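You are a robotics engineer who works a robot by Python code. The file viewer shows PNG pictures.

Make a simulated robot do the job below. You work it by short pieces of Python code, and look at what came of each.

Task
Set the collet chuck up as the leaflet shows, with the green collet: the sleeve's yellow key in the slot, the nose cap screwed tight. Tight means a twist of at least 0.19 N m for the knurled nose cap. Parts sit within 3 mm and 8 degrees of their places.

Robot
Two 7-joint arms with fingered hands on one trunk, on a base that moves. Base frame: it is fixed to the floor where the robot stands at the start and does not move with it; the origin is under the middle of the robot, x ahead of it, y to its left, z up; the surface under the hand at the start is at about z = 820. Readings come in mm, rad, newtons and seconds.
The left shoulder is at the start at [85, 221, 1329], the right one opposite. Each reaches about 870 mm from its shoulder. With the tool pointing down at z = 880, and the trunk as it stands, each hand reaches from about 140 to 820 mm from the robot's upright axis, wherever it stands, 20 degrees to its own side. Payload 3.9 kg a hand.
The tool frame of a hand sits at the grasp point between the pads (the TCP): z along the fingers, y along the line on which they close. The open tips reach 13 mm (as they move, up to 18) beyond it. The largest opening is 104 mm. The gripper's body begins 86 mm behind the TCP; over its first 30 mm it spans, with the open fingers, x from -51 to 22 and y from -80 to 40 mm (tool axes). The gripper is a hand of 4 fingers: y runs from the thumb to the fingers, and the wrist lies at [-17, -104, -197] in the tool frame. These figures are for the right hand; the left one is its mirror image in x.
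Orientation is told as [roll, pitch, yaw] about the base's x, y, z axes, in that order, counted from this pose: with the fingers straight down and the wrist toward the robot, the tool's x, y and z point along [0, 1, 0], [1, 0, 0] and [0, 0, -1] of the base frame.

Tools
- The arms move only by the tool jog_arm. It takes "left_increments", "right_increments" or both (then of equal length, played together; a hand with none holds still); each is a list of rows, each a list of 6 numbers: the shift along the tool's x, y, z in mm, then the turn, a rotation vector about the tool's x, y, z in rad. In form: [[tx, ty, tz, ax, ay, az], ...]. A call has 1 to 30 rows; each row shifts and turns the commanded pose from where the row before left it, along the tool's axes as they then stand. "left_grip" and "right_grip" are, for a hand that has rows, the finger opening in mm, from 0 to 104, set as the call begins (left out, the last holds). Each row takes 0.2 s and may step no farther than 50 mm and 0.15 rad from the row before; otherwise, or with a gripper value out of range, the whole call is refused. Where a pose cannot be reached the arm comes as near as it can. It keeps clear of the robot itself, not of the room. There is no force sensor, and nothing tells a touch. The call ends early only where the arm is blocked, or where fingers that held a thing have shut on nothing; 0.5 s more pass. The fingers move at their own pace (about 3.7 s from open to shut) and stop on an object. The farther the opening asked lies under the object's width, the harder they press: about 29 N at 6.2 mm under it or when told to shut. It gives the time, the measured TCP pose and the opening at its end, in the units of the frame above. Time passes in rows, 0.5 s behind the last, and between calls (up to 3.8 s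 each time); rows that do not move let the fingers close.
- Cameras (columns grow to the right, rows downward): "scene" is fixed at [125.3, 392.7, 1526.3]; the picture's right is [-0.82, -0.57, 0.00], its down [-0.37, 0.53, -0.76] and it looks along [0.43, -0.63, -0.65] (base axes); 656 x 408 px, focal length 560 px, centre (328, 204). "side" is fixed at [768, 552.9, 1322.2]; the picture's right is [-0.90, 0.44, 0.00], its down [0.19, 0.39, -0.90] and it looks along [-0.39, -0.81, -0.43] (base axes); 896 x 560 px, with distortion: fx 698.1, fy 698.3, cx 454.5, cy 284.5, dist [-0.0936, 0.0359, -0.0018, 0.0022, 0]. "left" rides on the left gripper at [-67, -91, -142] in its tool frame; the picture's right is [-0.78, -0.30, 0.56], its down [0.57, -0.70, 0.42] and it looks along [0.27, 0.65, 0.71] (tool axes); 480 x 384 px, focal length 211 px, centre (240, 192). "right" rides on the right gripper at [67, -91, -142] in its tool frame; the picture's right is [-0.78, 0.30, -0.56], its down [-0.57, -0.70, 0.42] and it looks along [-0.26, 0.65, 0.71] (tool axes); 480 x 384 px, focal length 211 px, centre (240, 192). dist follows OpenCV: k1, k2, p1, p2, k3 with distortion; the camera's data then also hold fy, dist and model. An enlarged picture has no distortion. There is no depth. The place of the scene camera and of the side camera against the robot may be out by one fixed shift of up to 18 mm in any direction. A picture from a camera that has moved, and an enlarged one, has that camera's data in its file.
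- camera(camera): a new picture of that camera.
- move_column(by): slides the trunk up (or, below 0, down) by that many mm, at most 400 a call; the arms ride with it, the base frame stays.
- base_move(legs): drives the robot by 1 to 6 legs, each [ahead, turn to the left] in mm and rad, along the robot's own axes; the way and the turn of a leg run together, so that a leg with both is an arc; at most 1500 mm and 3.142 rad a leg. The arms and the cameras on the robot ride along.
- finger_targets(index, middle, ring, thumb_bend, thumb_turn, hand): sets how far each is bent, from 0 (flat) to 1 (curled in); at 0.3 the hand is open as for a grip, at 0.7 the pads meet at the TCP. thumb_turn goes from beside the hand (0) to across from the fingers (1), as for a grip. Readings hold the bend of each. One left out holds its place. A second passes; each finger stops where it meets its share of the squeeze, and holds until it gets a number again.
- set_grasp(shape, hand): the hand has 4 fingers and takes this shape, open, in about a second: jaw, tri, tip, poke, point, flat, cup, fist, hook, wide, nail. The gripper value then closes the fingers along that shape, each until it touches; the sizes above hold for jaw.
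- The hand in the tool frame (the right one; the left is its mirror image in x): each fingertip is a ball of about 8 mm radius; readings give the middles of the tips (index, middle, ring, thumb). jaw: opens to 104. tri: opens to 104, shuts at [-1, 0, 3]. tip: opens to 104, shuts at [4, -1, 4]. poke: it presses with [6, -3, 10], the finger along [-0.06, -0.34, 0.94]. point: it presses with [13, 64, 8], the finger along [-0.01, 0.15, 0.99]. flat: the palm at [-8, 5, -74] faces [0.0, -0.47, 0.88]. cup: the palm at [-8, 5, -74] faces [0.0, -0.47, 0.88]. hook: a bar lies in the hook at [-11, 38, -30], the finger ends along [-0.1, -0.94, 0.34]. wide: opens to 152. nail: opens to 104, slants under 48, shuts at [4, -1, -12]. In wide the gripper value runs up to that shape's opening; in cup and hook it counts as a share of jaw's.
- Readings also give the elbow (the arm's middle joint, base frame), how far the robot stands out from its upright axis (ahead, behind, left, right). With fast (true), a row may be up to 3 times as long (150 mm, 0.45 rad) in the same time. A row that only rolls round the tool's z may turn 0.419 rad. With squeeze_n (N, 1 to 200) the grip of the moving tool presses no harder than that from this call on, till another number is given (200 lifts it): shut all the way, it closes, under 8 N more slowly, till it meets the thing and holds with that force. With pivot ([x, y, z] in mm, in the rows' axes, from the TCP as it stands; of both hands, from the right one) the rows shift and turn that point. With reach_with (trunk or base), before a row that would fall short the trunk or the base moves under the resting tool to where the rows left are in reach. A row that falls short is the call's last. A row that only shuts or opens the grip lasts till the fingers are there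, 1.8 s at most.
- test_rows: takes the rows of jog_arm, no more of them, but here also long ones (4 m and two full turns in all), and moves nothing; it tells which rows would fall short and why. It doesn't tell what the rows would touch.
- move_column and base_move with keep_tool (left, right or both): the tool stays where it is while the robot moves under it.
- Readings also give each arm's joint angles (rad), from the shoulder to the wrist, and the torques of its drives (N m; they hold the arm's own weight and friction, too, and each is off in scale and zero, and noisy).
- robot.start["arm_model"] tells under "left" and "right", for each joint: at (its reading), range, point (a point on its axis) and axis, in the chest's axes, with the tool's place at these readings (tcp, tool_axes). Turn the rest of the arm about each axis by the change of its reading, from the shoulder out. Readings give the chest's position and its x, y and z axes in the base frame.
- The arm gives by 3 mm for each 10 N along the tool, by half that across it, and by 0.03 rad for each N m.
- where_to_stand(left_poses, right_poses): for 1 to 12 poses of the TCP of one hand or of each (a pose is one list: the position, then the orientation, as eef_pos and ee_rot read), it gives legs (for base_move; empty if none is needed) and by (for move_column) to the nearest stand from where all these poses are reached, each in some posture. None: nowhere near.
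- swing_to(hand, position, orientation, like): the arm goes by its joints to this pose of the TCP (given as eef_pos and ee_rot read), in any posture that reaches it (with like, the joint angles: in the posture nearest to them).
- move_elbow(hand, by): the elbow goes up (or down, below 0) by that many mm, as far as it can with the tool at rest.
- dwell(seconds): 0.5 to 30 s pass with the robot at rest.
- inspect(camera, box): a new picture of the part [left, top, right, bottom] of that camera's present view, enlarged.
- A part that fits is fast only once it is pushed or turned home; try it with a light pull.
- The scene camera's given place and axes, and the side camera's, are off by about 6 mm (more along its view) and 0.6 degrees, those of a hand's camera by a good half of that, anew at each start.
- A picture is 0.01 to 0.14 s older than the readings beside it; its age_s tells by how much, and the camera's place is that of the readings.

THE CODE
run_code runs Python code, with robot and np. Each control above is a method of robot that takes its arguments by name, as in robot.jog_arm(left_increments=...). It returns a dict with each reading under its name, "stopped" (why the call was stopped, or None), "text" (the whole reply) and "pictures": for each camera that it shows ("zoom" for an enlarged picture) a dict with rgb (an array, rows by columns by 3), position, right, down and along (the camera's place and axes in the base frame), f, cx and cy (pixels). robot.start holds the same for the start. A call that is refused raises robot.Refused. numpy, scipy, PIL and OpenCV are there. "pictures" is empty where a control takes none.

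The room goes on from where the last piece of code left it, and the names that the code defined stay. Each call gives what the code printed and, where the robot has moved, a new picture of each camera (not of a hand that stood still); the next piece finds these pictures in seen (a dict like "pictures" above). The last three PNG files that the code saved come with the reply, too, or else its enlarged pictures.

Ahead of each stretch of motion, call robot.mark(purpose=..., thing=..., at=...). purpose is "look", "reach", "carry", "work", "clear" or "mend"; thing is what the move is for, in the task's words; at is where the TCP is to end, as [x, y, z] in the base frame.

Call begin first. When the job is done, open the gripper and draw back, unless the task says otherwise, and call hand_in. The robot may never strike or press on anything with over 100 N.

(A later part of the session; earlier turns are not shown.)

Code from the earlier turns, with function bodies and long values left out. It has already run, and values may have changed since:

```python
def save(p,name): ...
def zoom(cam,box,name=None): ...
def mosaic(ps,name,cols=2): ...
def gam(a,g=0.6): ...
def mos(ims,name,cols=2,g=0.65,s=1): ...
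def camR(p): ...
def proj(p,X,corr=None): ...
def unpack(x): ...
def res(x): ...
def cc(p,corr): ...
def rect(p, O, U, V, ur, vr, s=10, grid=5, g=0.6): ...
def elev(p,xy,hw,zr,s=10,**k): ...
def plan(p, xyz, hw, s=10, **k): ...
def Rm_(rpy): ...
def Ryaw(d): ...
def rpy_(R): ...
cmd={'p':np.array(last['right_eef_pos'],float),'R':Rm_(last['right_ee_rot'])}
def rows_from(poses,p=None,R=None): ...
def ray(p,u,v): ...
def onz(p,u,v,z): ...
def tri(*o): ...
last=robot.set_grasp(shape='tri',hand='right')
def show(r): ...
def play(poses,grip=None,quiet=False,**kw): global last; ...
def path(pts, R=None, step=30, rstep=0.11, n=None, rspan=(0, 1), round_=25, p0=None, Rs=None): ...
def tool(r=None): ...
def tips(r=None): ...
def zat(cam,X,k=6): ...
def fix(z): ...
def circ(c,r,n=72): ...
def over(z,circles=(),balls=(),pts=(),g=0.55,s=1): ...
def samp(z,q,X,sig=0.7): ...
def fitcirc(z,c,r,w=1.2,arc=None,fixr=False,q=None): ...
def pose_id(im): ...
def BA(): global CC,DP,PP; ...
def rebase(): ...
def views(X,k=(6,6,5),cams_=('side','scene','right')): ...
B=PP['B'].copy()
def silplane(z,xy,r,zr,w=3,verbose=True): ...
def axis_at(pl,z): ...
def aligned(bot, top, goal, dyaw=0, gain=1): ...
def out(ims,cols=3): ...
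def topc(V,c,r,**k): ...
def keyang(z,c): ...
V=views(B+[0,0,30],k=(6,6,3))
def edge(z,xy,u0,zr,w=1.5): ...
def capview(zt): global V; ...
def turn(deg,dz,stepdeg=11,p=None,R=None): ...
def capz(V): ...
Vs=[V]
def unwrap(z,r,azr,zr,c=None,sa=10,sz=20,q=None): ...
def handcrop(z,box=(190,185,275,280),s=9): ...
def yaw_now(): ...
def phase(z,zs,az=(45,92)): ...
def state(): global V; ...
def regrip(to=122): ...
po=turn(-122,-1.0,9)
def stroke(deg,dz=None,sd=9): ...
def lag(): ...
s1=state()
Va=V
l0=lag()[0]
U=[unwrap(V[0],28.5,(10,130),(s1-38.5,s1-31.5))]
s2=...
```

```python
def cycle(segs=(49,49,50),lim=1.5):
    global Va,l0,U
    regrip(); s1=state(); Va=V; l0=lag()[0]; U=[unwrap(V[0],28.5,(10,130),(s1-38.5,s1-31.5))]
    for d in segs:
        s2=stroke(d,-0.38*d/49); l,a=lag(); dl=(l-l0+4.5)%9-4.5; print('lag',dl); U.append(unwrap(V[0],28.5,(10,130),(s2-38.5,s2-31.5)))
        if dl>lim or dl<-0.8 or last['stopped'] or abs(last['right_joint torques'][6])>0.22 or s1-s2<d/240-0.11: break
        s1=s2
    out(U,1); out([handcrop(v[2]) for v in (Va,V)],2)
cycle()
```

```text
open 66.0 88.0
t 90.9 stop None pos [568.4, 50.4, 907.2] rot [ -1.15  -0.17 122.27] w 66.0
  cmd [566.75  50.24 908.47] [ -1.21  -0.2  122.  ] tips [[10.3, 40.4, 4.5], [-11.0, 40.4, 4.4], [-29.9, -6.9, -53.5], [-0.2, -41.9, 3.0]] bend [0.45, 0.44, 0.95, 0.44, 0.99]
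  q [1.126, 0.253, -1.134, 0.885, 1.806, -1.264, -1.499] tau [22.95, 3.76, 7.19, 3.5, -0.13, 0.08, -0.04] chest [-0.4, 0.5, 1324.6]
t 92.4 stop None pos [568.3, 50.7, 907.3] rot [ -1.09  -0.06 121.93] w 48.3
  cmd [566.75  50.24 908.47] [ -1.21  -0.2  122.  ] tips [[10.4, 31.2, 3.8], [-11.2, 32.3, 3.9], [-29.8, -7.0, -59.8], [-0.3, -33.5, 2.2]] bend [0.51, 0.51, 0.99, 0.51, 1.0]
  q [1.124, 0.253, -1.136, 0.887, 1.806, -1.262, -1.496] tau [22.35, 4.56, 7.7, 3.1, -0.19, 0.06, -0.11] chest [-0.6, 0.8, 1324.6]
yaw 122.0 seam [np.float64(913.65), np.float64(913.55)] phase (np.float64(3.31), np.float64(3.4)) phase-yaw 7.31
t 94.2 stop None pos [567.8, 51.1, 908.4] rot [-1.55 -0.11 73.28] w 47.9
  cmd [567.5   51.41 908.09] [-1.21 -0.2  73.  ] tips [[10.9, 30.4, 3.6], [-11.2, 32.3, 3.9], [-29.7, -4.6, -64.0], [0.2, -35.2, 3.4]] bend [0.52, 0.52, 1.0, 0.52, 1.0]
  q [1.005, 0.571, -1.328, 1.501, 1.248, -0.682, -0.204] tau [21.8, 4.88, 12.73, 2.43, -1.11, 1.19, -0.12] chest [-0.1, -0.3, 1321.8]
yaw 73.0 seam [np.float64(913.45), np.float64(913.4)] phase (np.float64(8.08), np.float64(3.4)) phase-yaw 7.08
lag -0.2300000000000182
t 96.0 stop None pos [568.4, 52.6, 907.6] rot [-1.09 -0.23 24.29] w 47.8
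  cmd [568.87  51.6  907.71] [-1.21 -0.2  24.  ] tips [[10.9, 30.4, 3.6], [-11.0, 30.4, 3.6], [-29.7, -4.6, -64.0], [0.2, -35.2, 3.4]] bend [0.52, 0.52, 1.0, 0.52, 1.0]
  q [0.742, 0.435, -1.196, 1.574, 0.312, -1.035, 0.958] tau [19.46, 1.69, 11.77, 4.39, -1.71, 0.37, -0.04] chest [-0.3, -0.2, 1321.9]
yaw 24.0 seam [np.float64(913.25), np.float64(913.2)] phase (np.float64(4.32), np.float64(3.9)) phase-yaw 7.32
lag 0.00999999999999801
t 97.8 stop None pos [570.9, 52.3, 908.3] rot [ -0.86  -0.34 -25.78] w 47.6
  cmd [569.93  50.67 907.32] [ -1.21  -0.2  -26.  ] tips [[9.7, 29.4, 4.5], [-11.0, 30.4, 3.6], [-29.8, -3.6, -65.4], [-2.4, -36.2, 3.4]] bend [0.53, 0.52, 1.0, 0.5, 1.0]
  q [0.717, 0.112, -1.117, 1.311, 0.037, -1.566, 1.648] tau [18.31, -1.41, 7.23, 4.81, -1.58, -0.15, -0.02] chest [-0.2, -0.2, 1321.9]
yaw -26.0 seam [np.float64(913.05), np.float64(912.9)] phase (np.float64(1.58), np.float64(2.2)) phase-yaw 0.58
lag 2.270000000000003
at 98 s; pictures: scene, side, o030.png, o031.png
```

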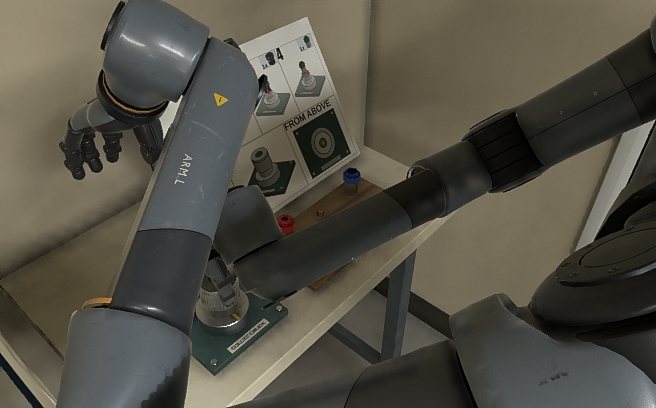

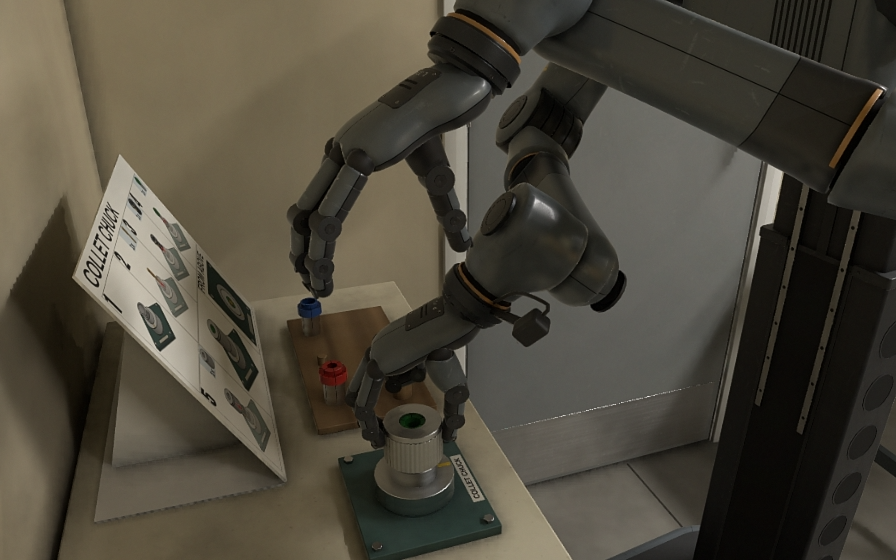

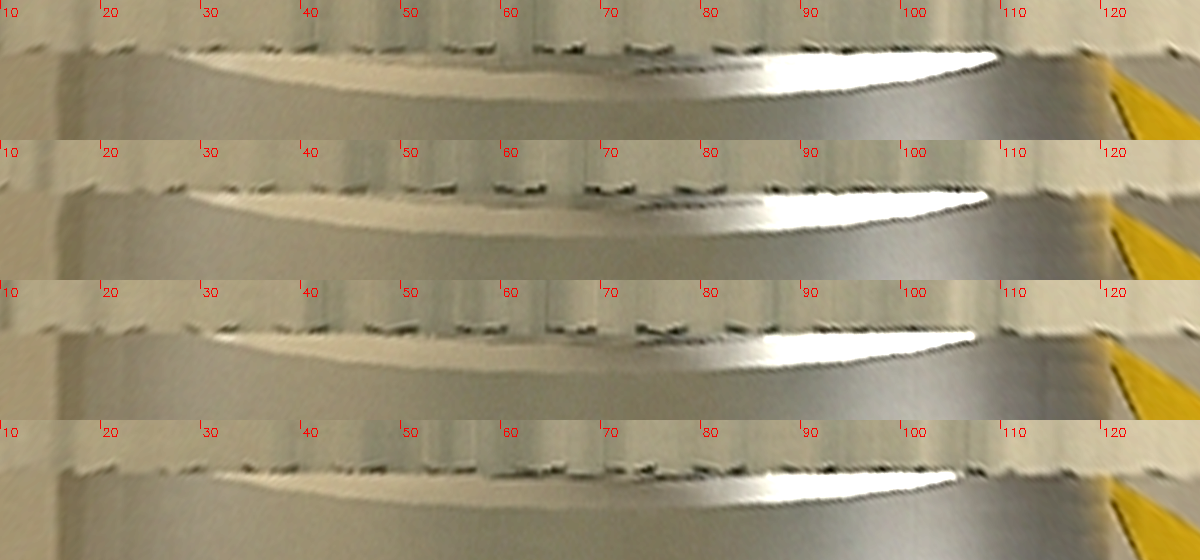

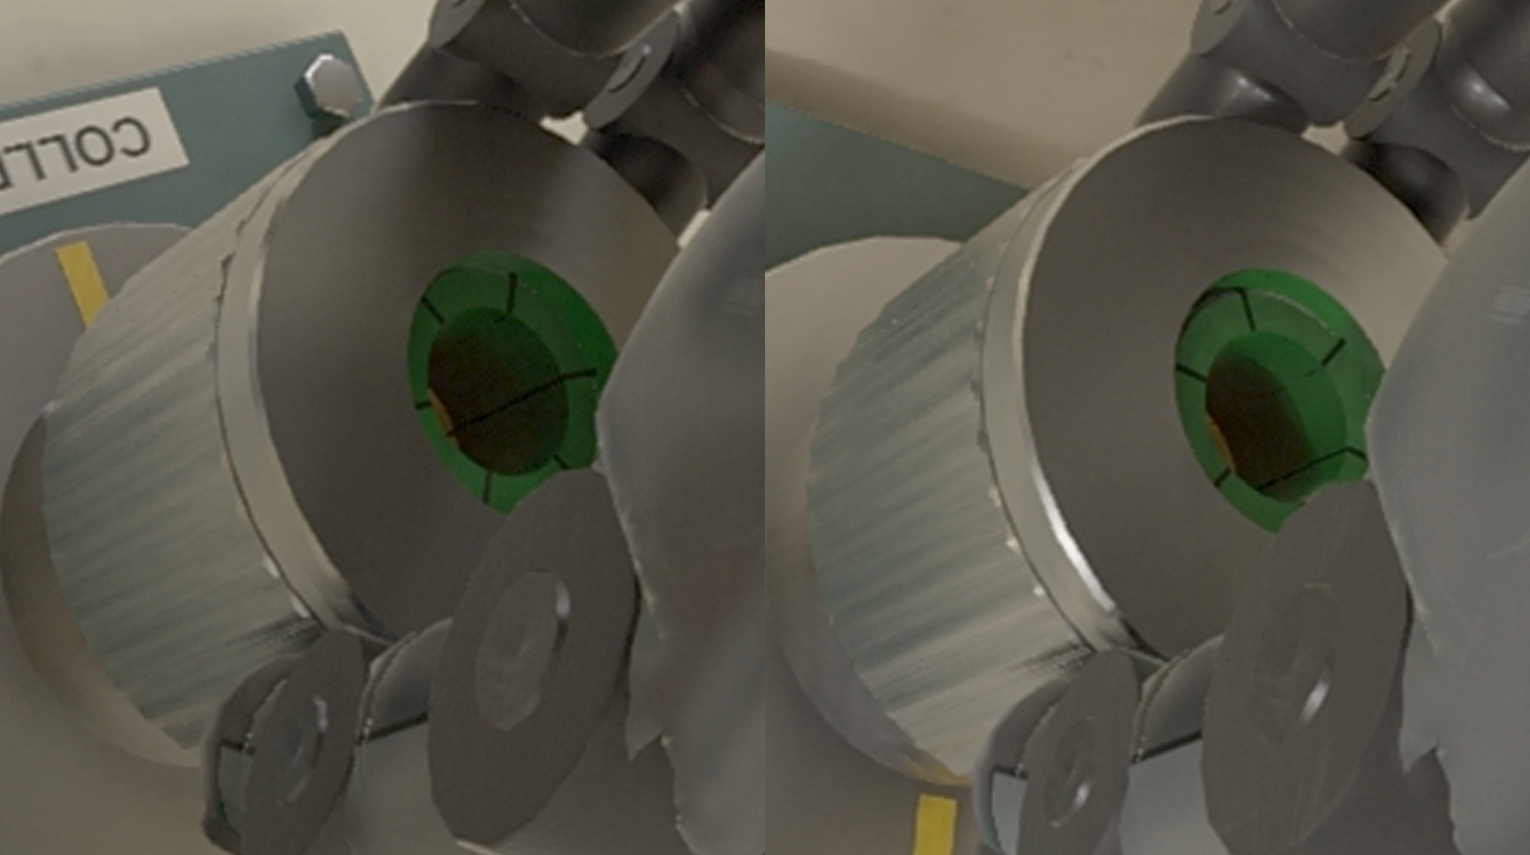

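```python
t=robot.test_rows(right_increments=rows_from(turn(-16,0,8)))['text']; print(t); assert t.startswith('every')
s2=stroke(7,0,4); l,a=lag(); print('lag',(l-l0)%9)
U.append(unwrap(V[0],28.5,(10,130),(s2-38.5,s2-31.5)))
out(U[-2:]+[unwrap(v[0],28.5,(10,130),(s2-4,s2+3)) for v in Vs[-2:]],1); out([handcrop(v[2]) for v in Vs[-2:]],2)
```

```text
every row is in reach
right fingertips at the last pose, as now bent (base frame): [[601.0, 38.0, 903.0], [587.0, 22.0, 903.0], [549.0, 32.0, 972.0], [543.0, 73.0, 904.0]]
t 98.7 stop None pos [569.6, 52.2, 908.6] rot [ -1.2   -0.4  -32.77] w 47.6
  cmd [570.    50.48 907.32] [ -1.21  -0.2  -33.  ] tips [[9.7, 29.4, 4.5], [-11.0, 30.4, 3.6], [-29.8, -3.6, -65.4], [-1.1, -36.2, 2.6]] bend [0.53, 0.52, 1.0, 0.5, 1.0]
  q [0.73, 0.056, -1.093, 1.241, 0.028, -1.632, 1.726] tau [18.4, -1.73, 7.05, 5.25, -1.63, -0.13, 0.01] chest [-0.1, 0.1, 1321.9]
yaw -33.0 seam [np.float64(913.0), np.float64(912.85)] phase (np.float64(2.81), np.float64(2.2)) phase-yaw 8.81
lag 1.5000000000000142
at 99 s; pictures: scene, right, side, o032.png, o033.png
```

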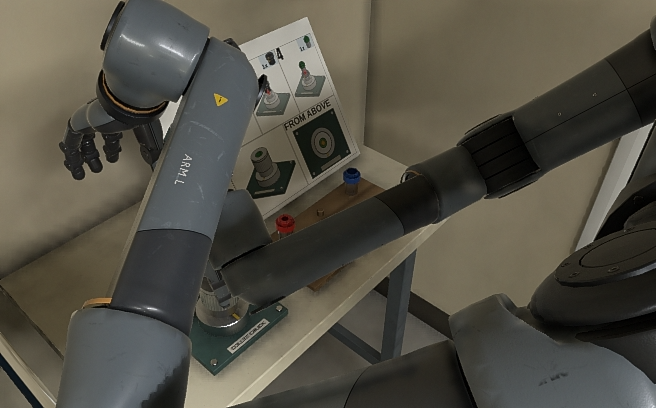

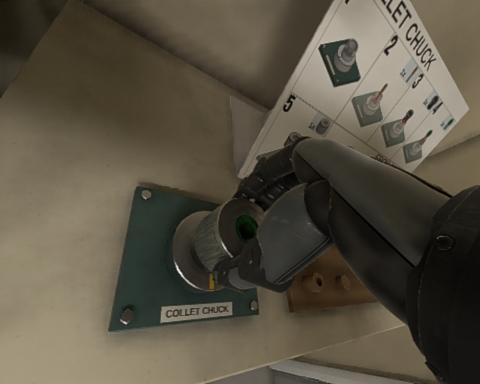

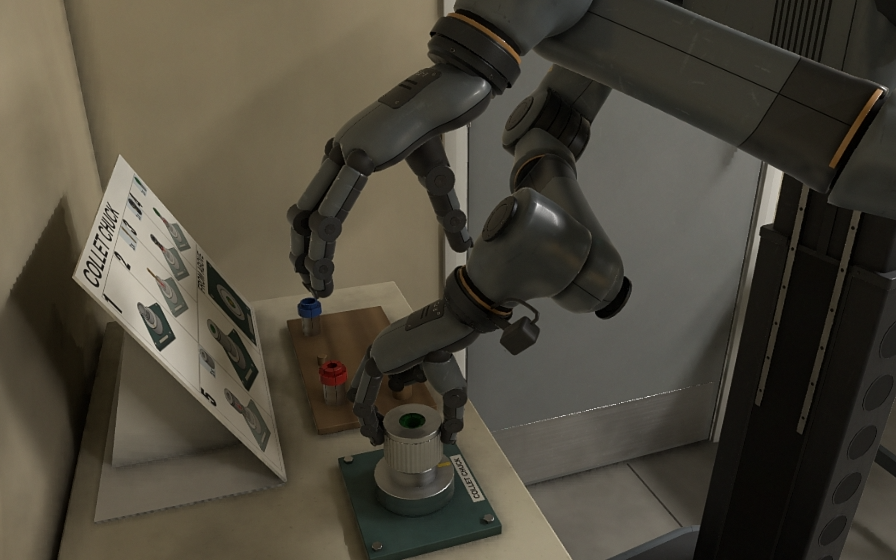

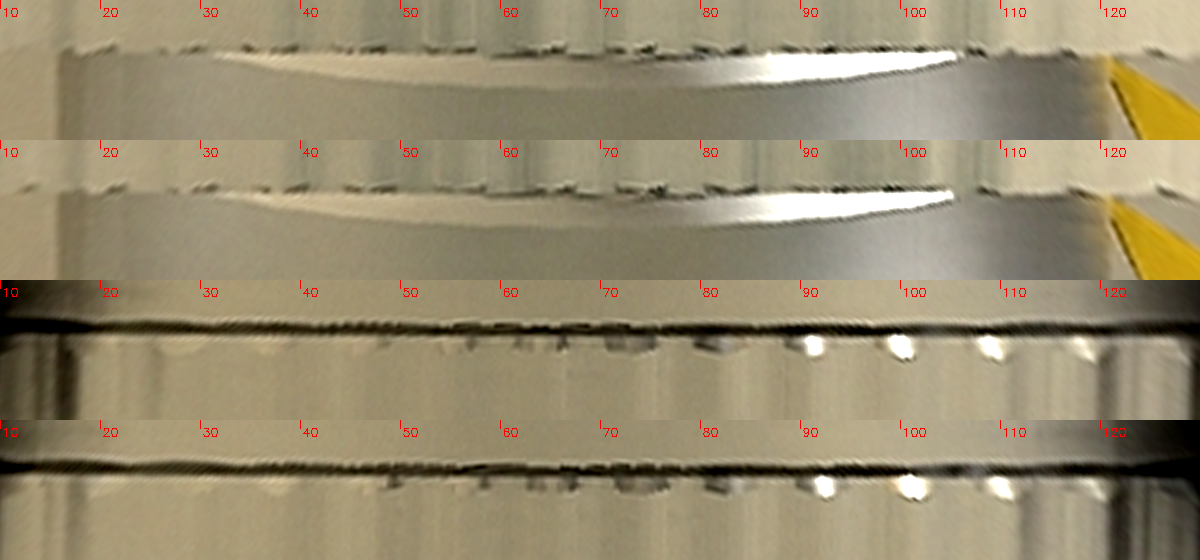

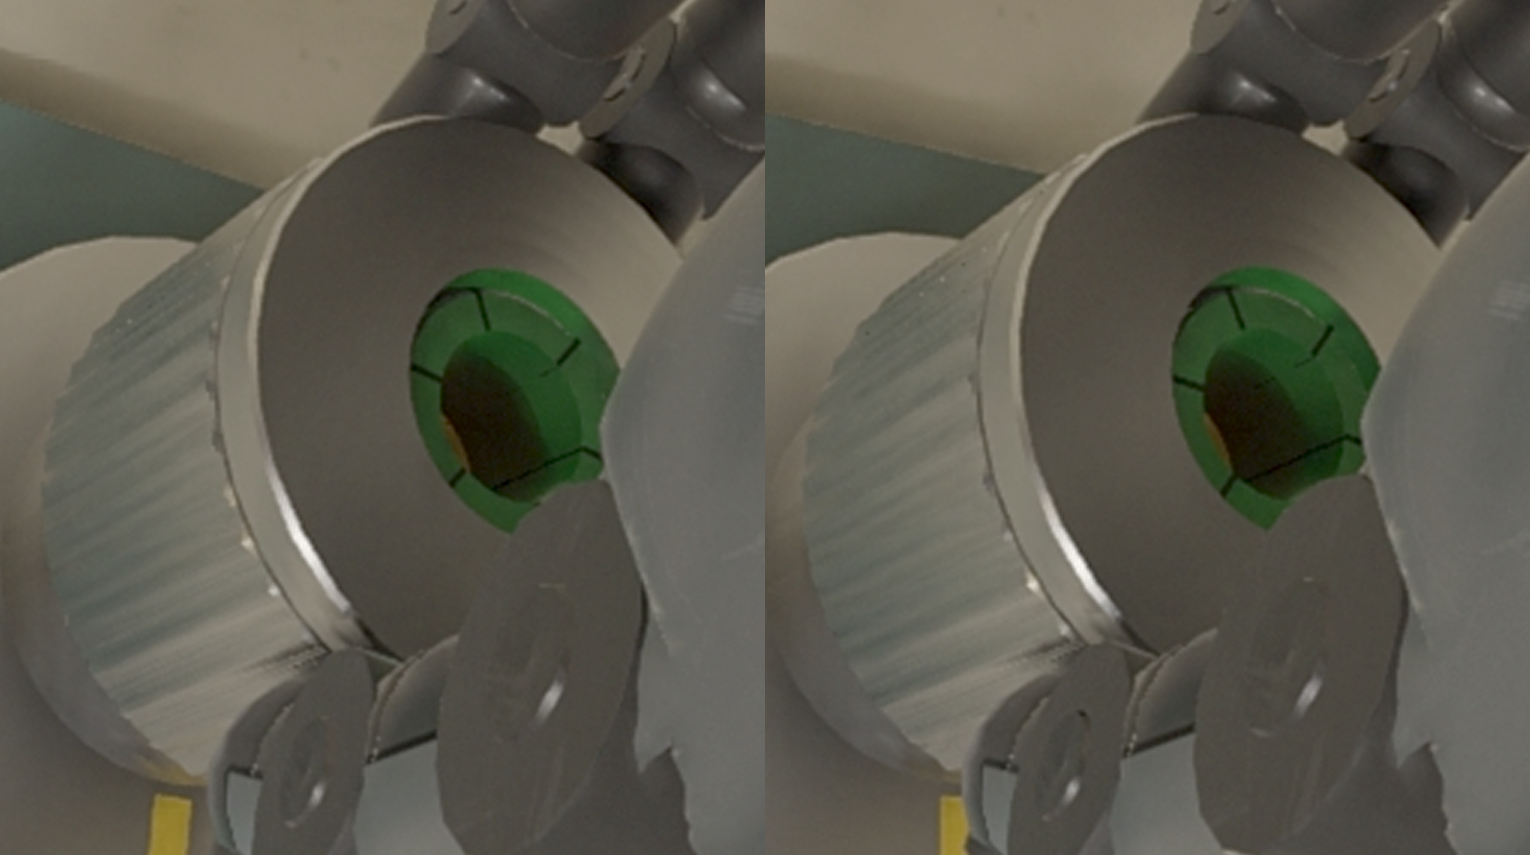

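```python
cycle((76,76),2.6)
```

```text
open 67.5 100.0
t 102.9 stop None pos [568.4, 50.2, 907.1] rot [ -1.55  -0.06 122.27] w 67.6
  cmd [566.75  50.24 907.92] [ -1.21  -0.2  122.  ] tips [[10.8, 41.3, 4.5], [-10.6, 41.4, 4.5], [-29.1, -8.0, -53.6], [0.2, -41.9, 3.5]] bend [0.44, 0.44, 0.95, 0.44, 0.99]
  q [1.138, 0.26, -1.164, 0.888, 1.834, -1.244, -1.504] tau [22.22, 4.12, 7.8, 3.26, -0.15, 0.09, -0.06] chest [-0.2, 0.4, 1323.2]
t 104.4 stop None pos [568.1, 50.6, 906.8] rot [ -1.38   0.   122.15] w 48.4
  cmd [566.75  50.24 907.92] [ -1.21  -0.2  122.  ] tips [[9.1, 32.0, 3.9], [-11.3, 31.7, 4.3], [-30.5, -6.5, -59.4], [-0.4, -33.6, 3.2]] bend [0.51, 0.51, 0.99, 0.51, 1.0]
  q [1.138, 0.26, -1.164, 0.89, 1.834, -1.244, -1.503] tau [22.85, 4.65, 7.95, 2.36, -0.32, 0.03, -0.13] chest [-0.2, 0.9, 1323.2]
yaw 122.0 seam [np.float64(913.0), np.float64(912.9)] phase (np.float64(2.33), np.float64(1.9)) phase-yaw 6.33
t 106.9 stop None pos [567.6, 51.5, 907.0] rot [-1.2  -0.11 46.12] w 47.8
  cmd [568.23  51.66 907.33] [-1.21 -0.2  46.  ] tips [[9.1, 32.0, 3.9], [-10.7, 30.5, 3.6], [-30.1, -5.2, -63.6], [0.4, -34.1, 3.4]] bend [0.52, 0.52, 1.0, 0.52, 1.0]
  q [0.887, 0.557, -1.321, 1.585, 0.641, -0.768, 0.599] tau [20.75, 4.24, 13.06, 2.87, -1.42, 0.54, -0.13] chest [-0.3, 0.3, 1323.7]
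yaw 46.0 seam [np.float64(912.75), np.float64(912.6)] phase (np.float64(7.21), np.float64(4.0)) phase-yaw 6.21
lag -0.11999999999997613
t 109.4 stop None pos [571.2, 50.6, 906.9] rot [ -0.97  -0.4  -29.79] w 47.6
  cmd [569.97  50.56 906.74] [ -1.21  -0.2  -30.  ] tips [[9.7, 31.5, 4.8], [-11.5, 30.1, 3.8], [-30.1, -5.2, -63.6], [-1.0, -35.8, 1.7]] bend [0.52, 0.53, 1.0, 0.5, 1.0]
  q [0.749, 0.103, -1.14, 1.283, 0.075, -1.602, 1.723] tau [19.94, -0.98, 8.26, 5.3, -1.94, -0.01, 0.02] chest [-2.3, 0.1, 1322.6]
yaw -30.0 seam [np.float64(912.4), np.float64(912.25)] phase (np.float64(3.83), np.float64(4.3)) phase-yaw 6.83
lag 0.5000000000000213
at 109 s; pictures: scene, right, side, o034.png, o035.png
```

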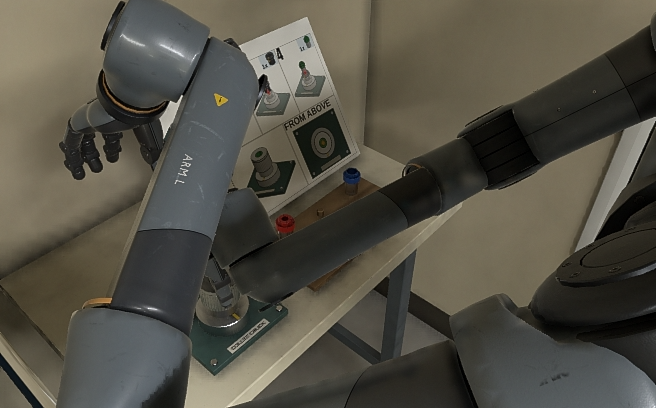

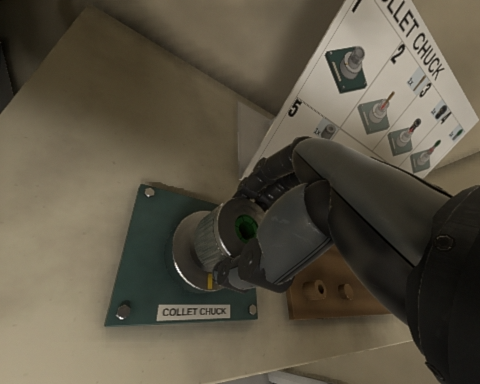

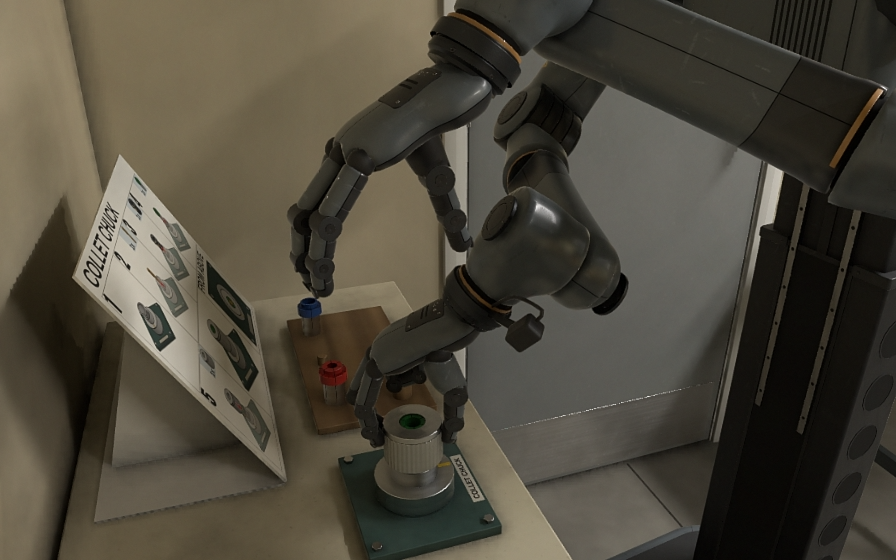

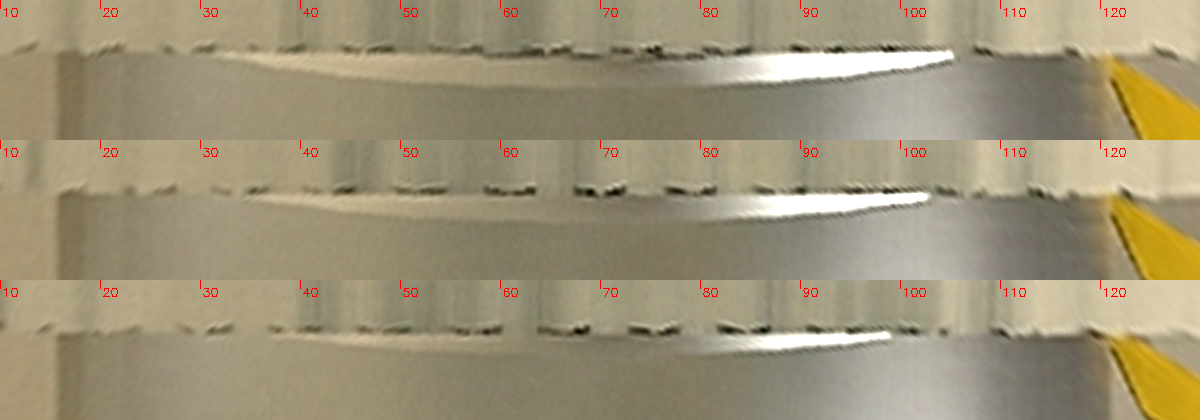

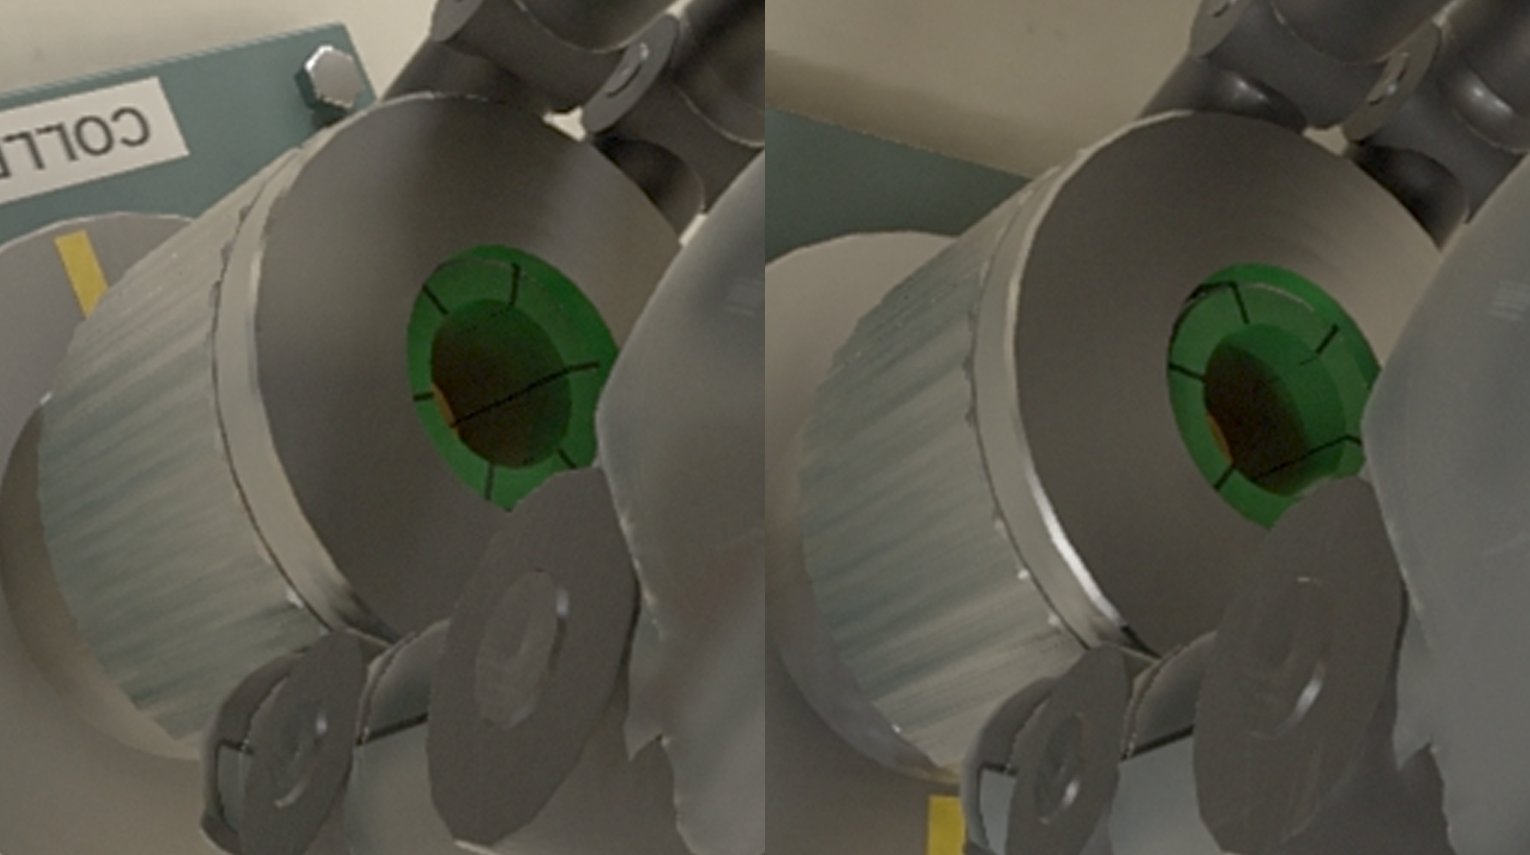

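```python
cycle((76,76),2.6)
```

```text
open 67.1 110.7
t 113.6 stop None pos [568.8, 49.9, 907.8] rot [ -1.55  -0.17 122.44] w 67.1
  cmd [566.75  50.24 907.34] [ -1.21  -0.2  122.  ] tips [[10.0, 40.1, 4.1], [-10.7, 40.7, 3.5], [-29.5, -6.6, -53.6], [-0.1, -41.7, 3.2]] bend [0.45, 0.45, 0.95, 0.44, 0.99]
  q [1.157, 0.262, -1.201, 0.874, 1.88, -1.234, -1.524] tau [23.21, 3.05, 7.26, 2.4, -0.12, 0.02, -0.05] chest [-0.6, -0.6, 1325.0]
t 115.1 stop None pos [568.2, 50.8, 906.9] rot [ -1.38   0.06 122.44] w 49.8
  cmd [566.75  50.24 907.34] [ -1.21  -0.2  122.  ] tips [[10.3, 32.8, 4.5], [-10.9, 33.1, 4.5], [-30.9, -6.9, -59.4], [0.4, -33.8, 2.8]] bend [0.5, 0.51, 0.99, 0.51, 1.0]
  q [1.157, 0.262, -1.203, 0.874, 1.88, -1.232, -1.518] tau [22.92, 5.27, 7.78, 2.16, -0.32, -0.02, -0.08] chest [-0.2, 0.7, 1323.8]
yaw 122.0 seam [np.float64(912.35), np.float64(912.3)] phase (np.float64(3.42), np.float64(4.2)) phase-yaw 7.42
t 117.6 stop None pos [568.5, 51.3, 906.7] rot [-1.2  -0.06 46.58] w 48.6
  cmd [568.23  51.66 906.76] [-1.21 -0.2  46.  ] tips [[10.3, 32.8, 4.5], [-11.0, 31.9, 4.4], [-29.7, -4.8, -63.6], [0.9, -34.8, 2.4]] bend [0.51, 0.52, 1.0, 0.51, 1.0]
  q [0.939, 0.578, -1.388, 1.588, 0.653, -0.73, 0.649] tau [20.2, 3.79, 12.59, 2.41, -1.27, 0.6, -0.08] chest [-0.7, 0.2, 1323.9]
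yaw 46.0 seam [np.float64(912.1), np.float64(912.0)] phase (np.float64(8.46), np.float64(4.2)) phase-yaw 7.46
lag 0.03999999999999915
t 120.1 stop None pos [569.9, 51.0, 906.4] rot [ -0.8   -0.46 -29.56] w 47.8
  cmd [569.97  50.56 906.17] [ -1.21  -0.2  -30.  ] tips [[10.1, 30.7, 3.7], [-11.0, 31.9, 4.4], [-30.0, -4.3, -64.0], [-1.5, -36.6, 2.9]] bend [0.52, 0.53, 1.0, 0.5, 1.0]
  q [0.796, 0.141, -1.204, 1.304, 0.148, -1.597, 1.777] tau [19.53, 0.49, 8.63, 3.73, -1.92, -0.02, 0.07] chest [-1.8, 0.2, 1322.7]
yaw -30.0 seam [np.float64(911.75), np.float64(911.6)] phase (np.float64(6.06), np.float64(3.3)) phase-yaw 0.06
lag 1.6400000000000077
at 120 s; pictures: scene, side, o036.png, o037.png
```

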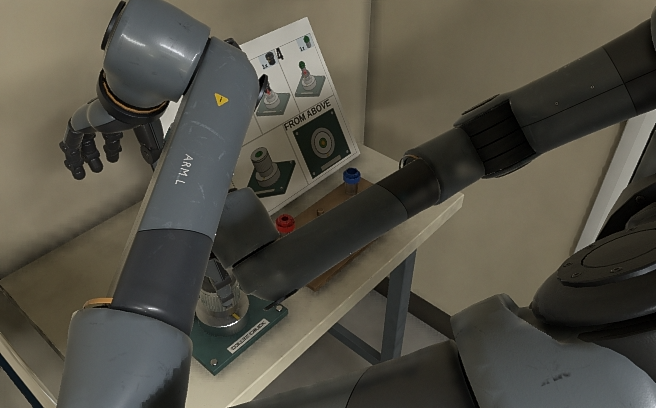

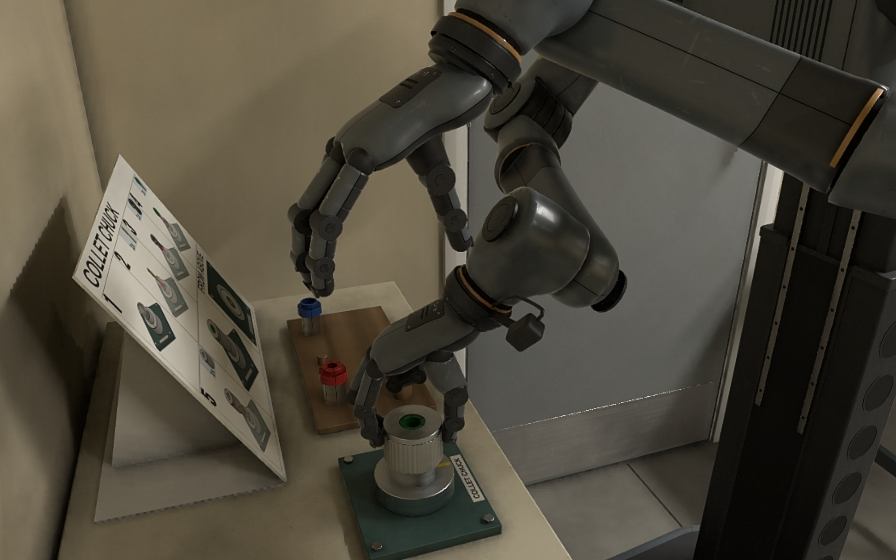

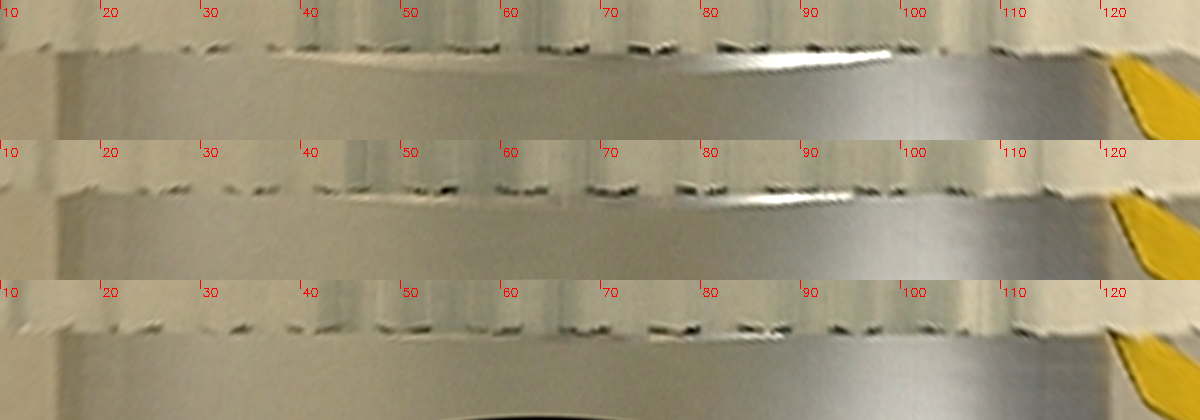

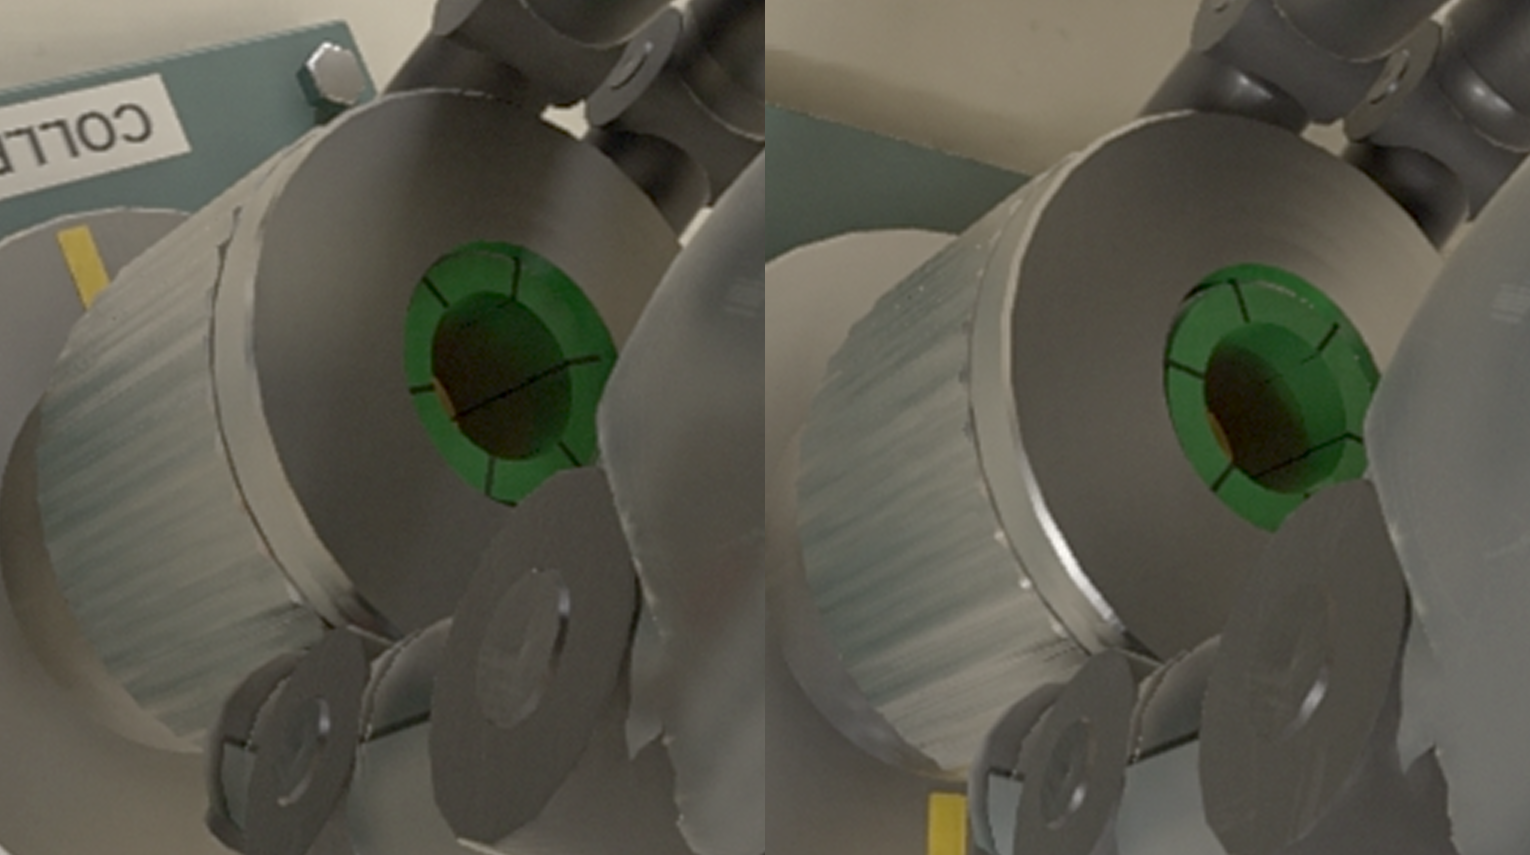

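```python
cycle((40,40,40,31),2.2)
```

```text
open 65.9 121.5
t 124.4 stop None pos [568.3, 49.5, 906.7] rot [ -1.26   0.   122.5 ] w 65.9
  cmd [566.75  50.24 906.77] [ -1.21  -0.2  122.  ] tips [[11.2, 40.9, 3.3], [-11.0, 39.2, 4.6], [-30.0, -6.6, -53.7], [0.2, -42.4, 3.7]] bend [0.44, 0.45, 0.95, 0.45, 0.99]
  q [1.182, 0.267, -1.25, 0.871, 1.93, -1.216, -1.529] tau [23.29, 4.14, 7.37, 2.33, -0.13, 0.0, -0.05] chest [-2.0, -0.5, 1322.9]
t 125.9 stop None pos [568.1, 49.7, 906.8] rot [ -1.15   0.11 122.44] w 49.7
  cmd [566.75  50.24 906.77] [ -1.21  -0.2  122.  ] tips [[10.1, 32.9, 4.0], [-11.4, 33.1, 4.4], [-30.6, -7.0, -59.8], [-0.1, -33.8, 3.3]] bend [0.51, 0.5, 0.99, 0.51, 1.0]
  q [1.182, 0.267, -1.25, 0.873, 1.93, -1.215, -1.524] tau [23.06, 5.39, 7.79, 2.02, -0.25, 0.12, -0.1] chest [-2.3, -0.2, 1322.9]
yaw 122.0 seam [np.float64(911.75), np.float64(911.65)] phase (np.float64(6.0), np.float64(3.2)) phase-yaw 1.00
t 127.4 stop None pos [567.2, 51.2, 906.0] rot [-1.43 -0.34 82.68] w 48.3
  cmd [567.29  51.25 906.46] [-1.21 -0.2  82.  ] tips [[9.7, 32.0, 4.6], [-11.4, 33.1, 4.4], [-30.5, -5.2, -64.7], [-0.1, -33.8, 3.3]] bend [0.51, 0.51, 1.0, 0.51, 1.0]
  q [1.168, 0.567, -1.487, 1.421, 1.625, -0.606, -0.524] tau [22.63, 6.21, 12.35, 0.85, -0.75, 1.03, -0.12] chest [-1.3, -0.3, 1324.6]
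yaw 82.0 seam [np.float64(911.65), np.float64(911.55)] phase (np.float64(2.32), np.float64(3.4)) phase-yaw 1.32
lag 0.31999999999995055
t 129.0 stop None pos [567.9, 50.7, 907.6] rot [-1.09 -0.17 42.74] w 48.3
  cmd [568.35  51.67 906.15] [-1.21 -0.2  42.  ] tips [[9.7, 32.0, 4.6], [-11.1, 32.0, 3.8], [-30.5, -5.2, -64.7], [-0.2, -35.2, 2.9]] bend [0.51, 0.51, 1.0, 0.51, 1.0]
  q [0.984, 0.588, -1.457, 1.595, 0.599, -0.724, 0.812] tau [21.4, 5.56, 13.52, 2.03, -1.48, 0.59, -0.08] chest [-0.1, -0.4, 1322.7]
yaw 42.0 seam [np.float64(911.45), np.float64(911.35)] phase (np.float64(7.36), np.float64(3.6)) phase-yaw 1.36
lag 0.3599999999999781
t 130.5 stop None pos [568.7, 52.5, 906.1] rot [-1.2  -0.34  2.58] w 47.9
  cmd [569.44  51.31 905.84] [-1.21 -0.2   2.  ] tips [[10.5, 31.4, 3.6], [-11.1, 32.0, 3.8], [-30.5, -5.2, -64.7], [-0.7, -35.9, 2.9]] bend [0.52, 0.52, 1.0, 0.5, 1.0]
  q [0.867, 0.398, -1.354, 1.532, 0.272, -1.237, 1.456] tau [19.87, 2.34, 11.65, 3.22, -1.84, -0.03, 0.0] chest [-1.1, -0.1, 1322.9]
yaw 2.0 seam [np.float64(911.25), np.float64(911.2)] phase (np.float64(4.06), np.float64(3.9)) phase-yaw 2.06
lag 1.0599999999999854
t 131.8 stop None pos [569.9, 52.4, 905.3] rot [ -0.8   -0.29 -28.53] w 47.9
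  cmd [569.96  50.59 905.6 ] [ -1.21  -0.2  -29.  ] tips [[10.5, 31.4, 3.6], [-11.3, 31.6, 3.6], [-30.5, -5.2, -64.7], [-0.7, -35.9, 2.9]] bend [0.52, 0.52, 1.0, 0.5, 1.0]
  q [0.85, 0.182, -1.274, 1.326, 0.232, -1.574, 1.822] tau [20.5, 2.0, 9.83, 3.12, -2.23, -0.07, 0.12] chest [-1.8, 1.8, 1322.7]
yaw -29.0 seam [np.float64(911.1), np.float64(911.0)] phase (np.float64(0.53), np.float64(4.3)) phase-yaw 2.53
lag 1.5299999999999834
at 132 s; pictures: scene, side, o038.png, o039.png
```

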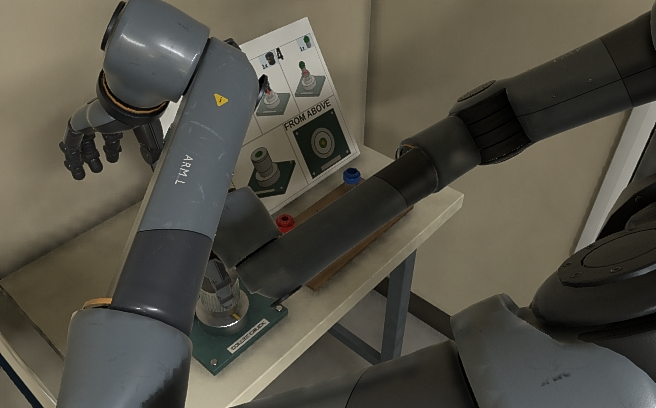

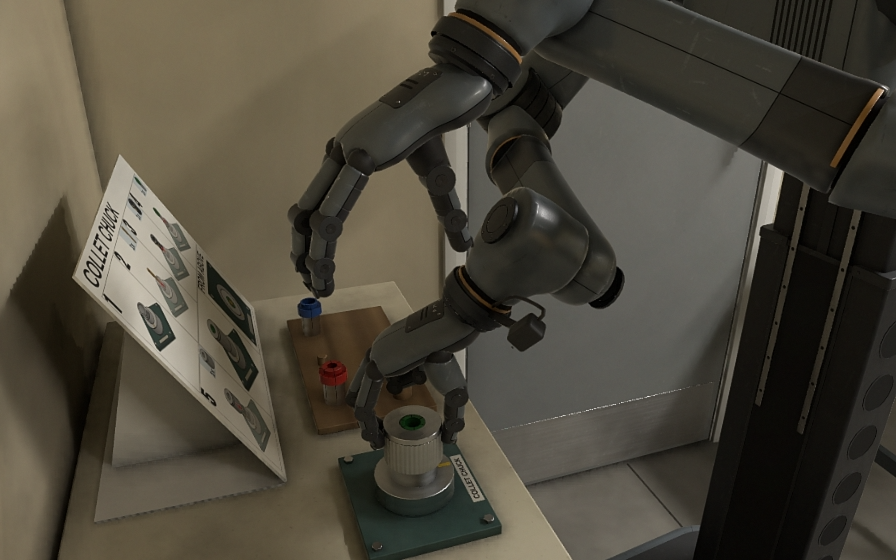

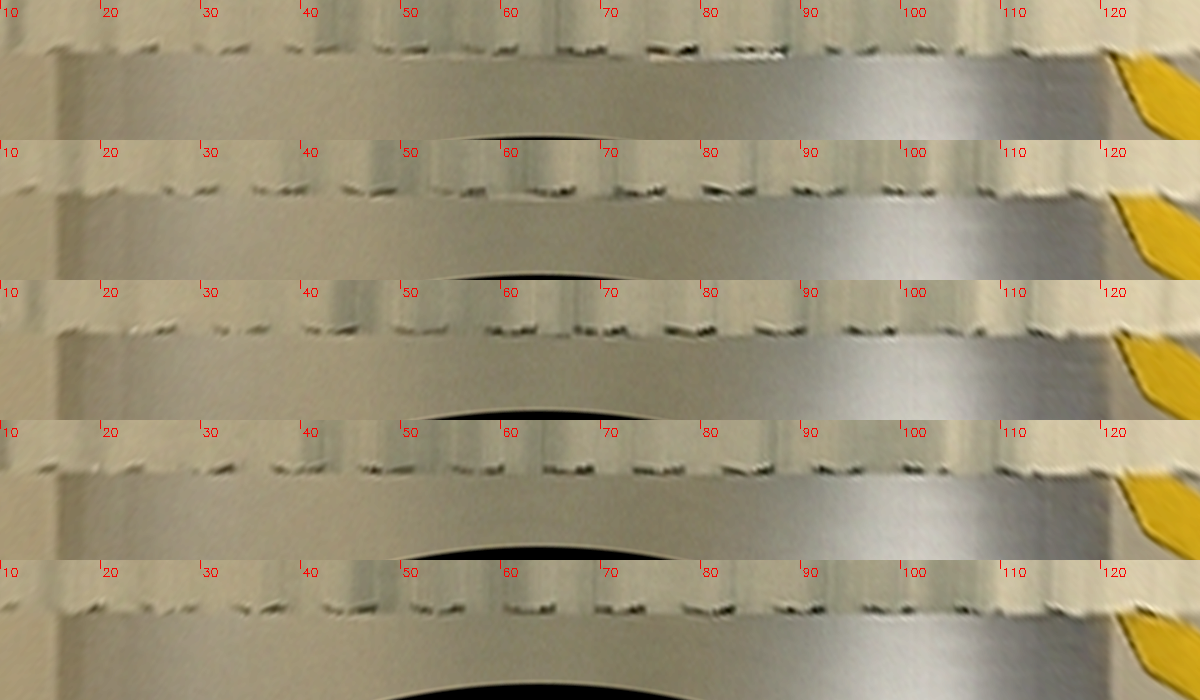

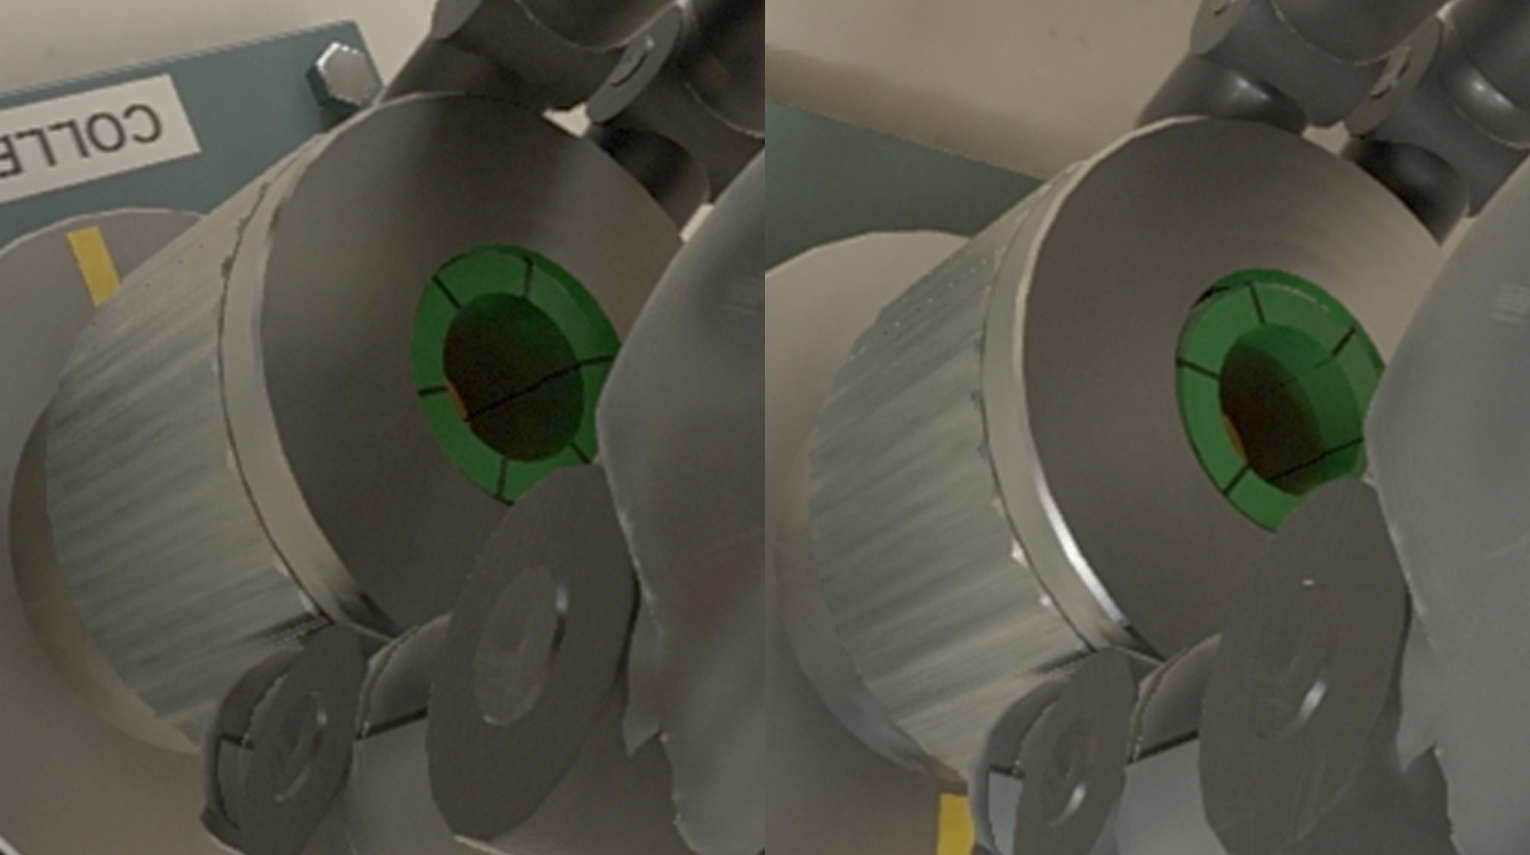

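```python
regrip(112); s1=state(); Va=V; l0=lag()[0]; U=[unwrap(V[0],28.5,(10,130),(s1-38.5,s1-31.5))]
for d in (31,22,22,22,22):
    s2=stroke(d,-0.1); l,a=lag(); dl=(l-l0+2)%9-2; print('lag',dl); U.append(unwrap(V[0],28.5,(10,130),(s2-38.5,s2-31.5)))
    if dl>1.6 or dl<-0.6 or last['stopped'] or last['right_joint torques'][6]>0.1: break
out(U,1); out([handcrop(v[2]) for v in (Va,V)],2)
```

```text
open 67.3 133.2
t 135.9 stop None pos [568.5, 50.7, 904.9] rot [ -1.43   0.11 112.59] w 67.2
  cmd [566.81  50.53 906.2 ] [ -1.21  -0.2  112.  ] tips [[10.4, 40.7, 4.2], [-11.1, 41.4, 3.9], [-29.4, -7.4, -54.3], [0.6, -42.3, 3.0]] bend [0.45, 0.44, 0.95, 0.44, 0.99]
  q [1.169, 0.363, -1.312, 1.028, 1.939, -1.049, -1.333] tau [23.03, 3.94, 8.48, 1.88, -0.18, 0.11, -0.05] chest [0.7, 0.1, 1324.6]
t 137.4 stop None pos [568.6, 50.8, 904.1] rot [ -1.38   0.17 112.47] w 48.8
  cmd [566.81  50.53 906.2 ] [ -1.21  -0.2  112.  ] tips [[10.6, 34.3, 4.2], [-11.5, 33.8, 3.6], [-30.8, -7.6, -58.5], [-0.2, -34.6, 2.9]] bend [0.5, 0.51, 0.99, 0.51, 1.0]
  q [1.171, 0.361, -1.314, 1.028, 1.937, -1.049, -1.33] tau [23.69, 5.33, 9.24, 1.65, -0.34, 0.11, -0.07] chest [1.0, 0.6, 1324.5]
yaw 112.0 seam [np.float64(911.1), np.float64(911.05)] phase (np.float64(8.45), np.float64(4.4)) phase-yaw 4.45
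t 138.8 stop None pos [568.6, 51.0, 904.8] rot [-1.49 -0.06 81.93] w 48.0
  cmd [567.31  51.27 906.1 ] [-1.21 -0.2  81.  ] tips [[10.5, 33.2, 3.9], [-11.1, 31.5, 3.9], [-30.3, -5.4, -62.7], [-2.0, -33.3, 3.2]] bend [0.5, 0.51, 1.0, 0.51, 1.0]
  q [1.201, 0.569, -1.534, 1.428, 1.634, -0.571, -0.492] tau [23.79, 6.33, 13.19, -0.05, -0.84, 1.31, 0.01] chest [-0.4, -0.5, 1323.3]
yaw 81.0 seam [np.float64(911.15), np.float64(910.95)] phase (np.float64(7.59), np.float64(4.3)) phase-yaw 7.59
lag 3.139999999999958
at 139 s; pictures: scene, right, side, o040.png, o041.png
```

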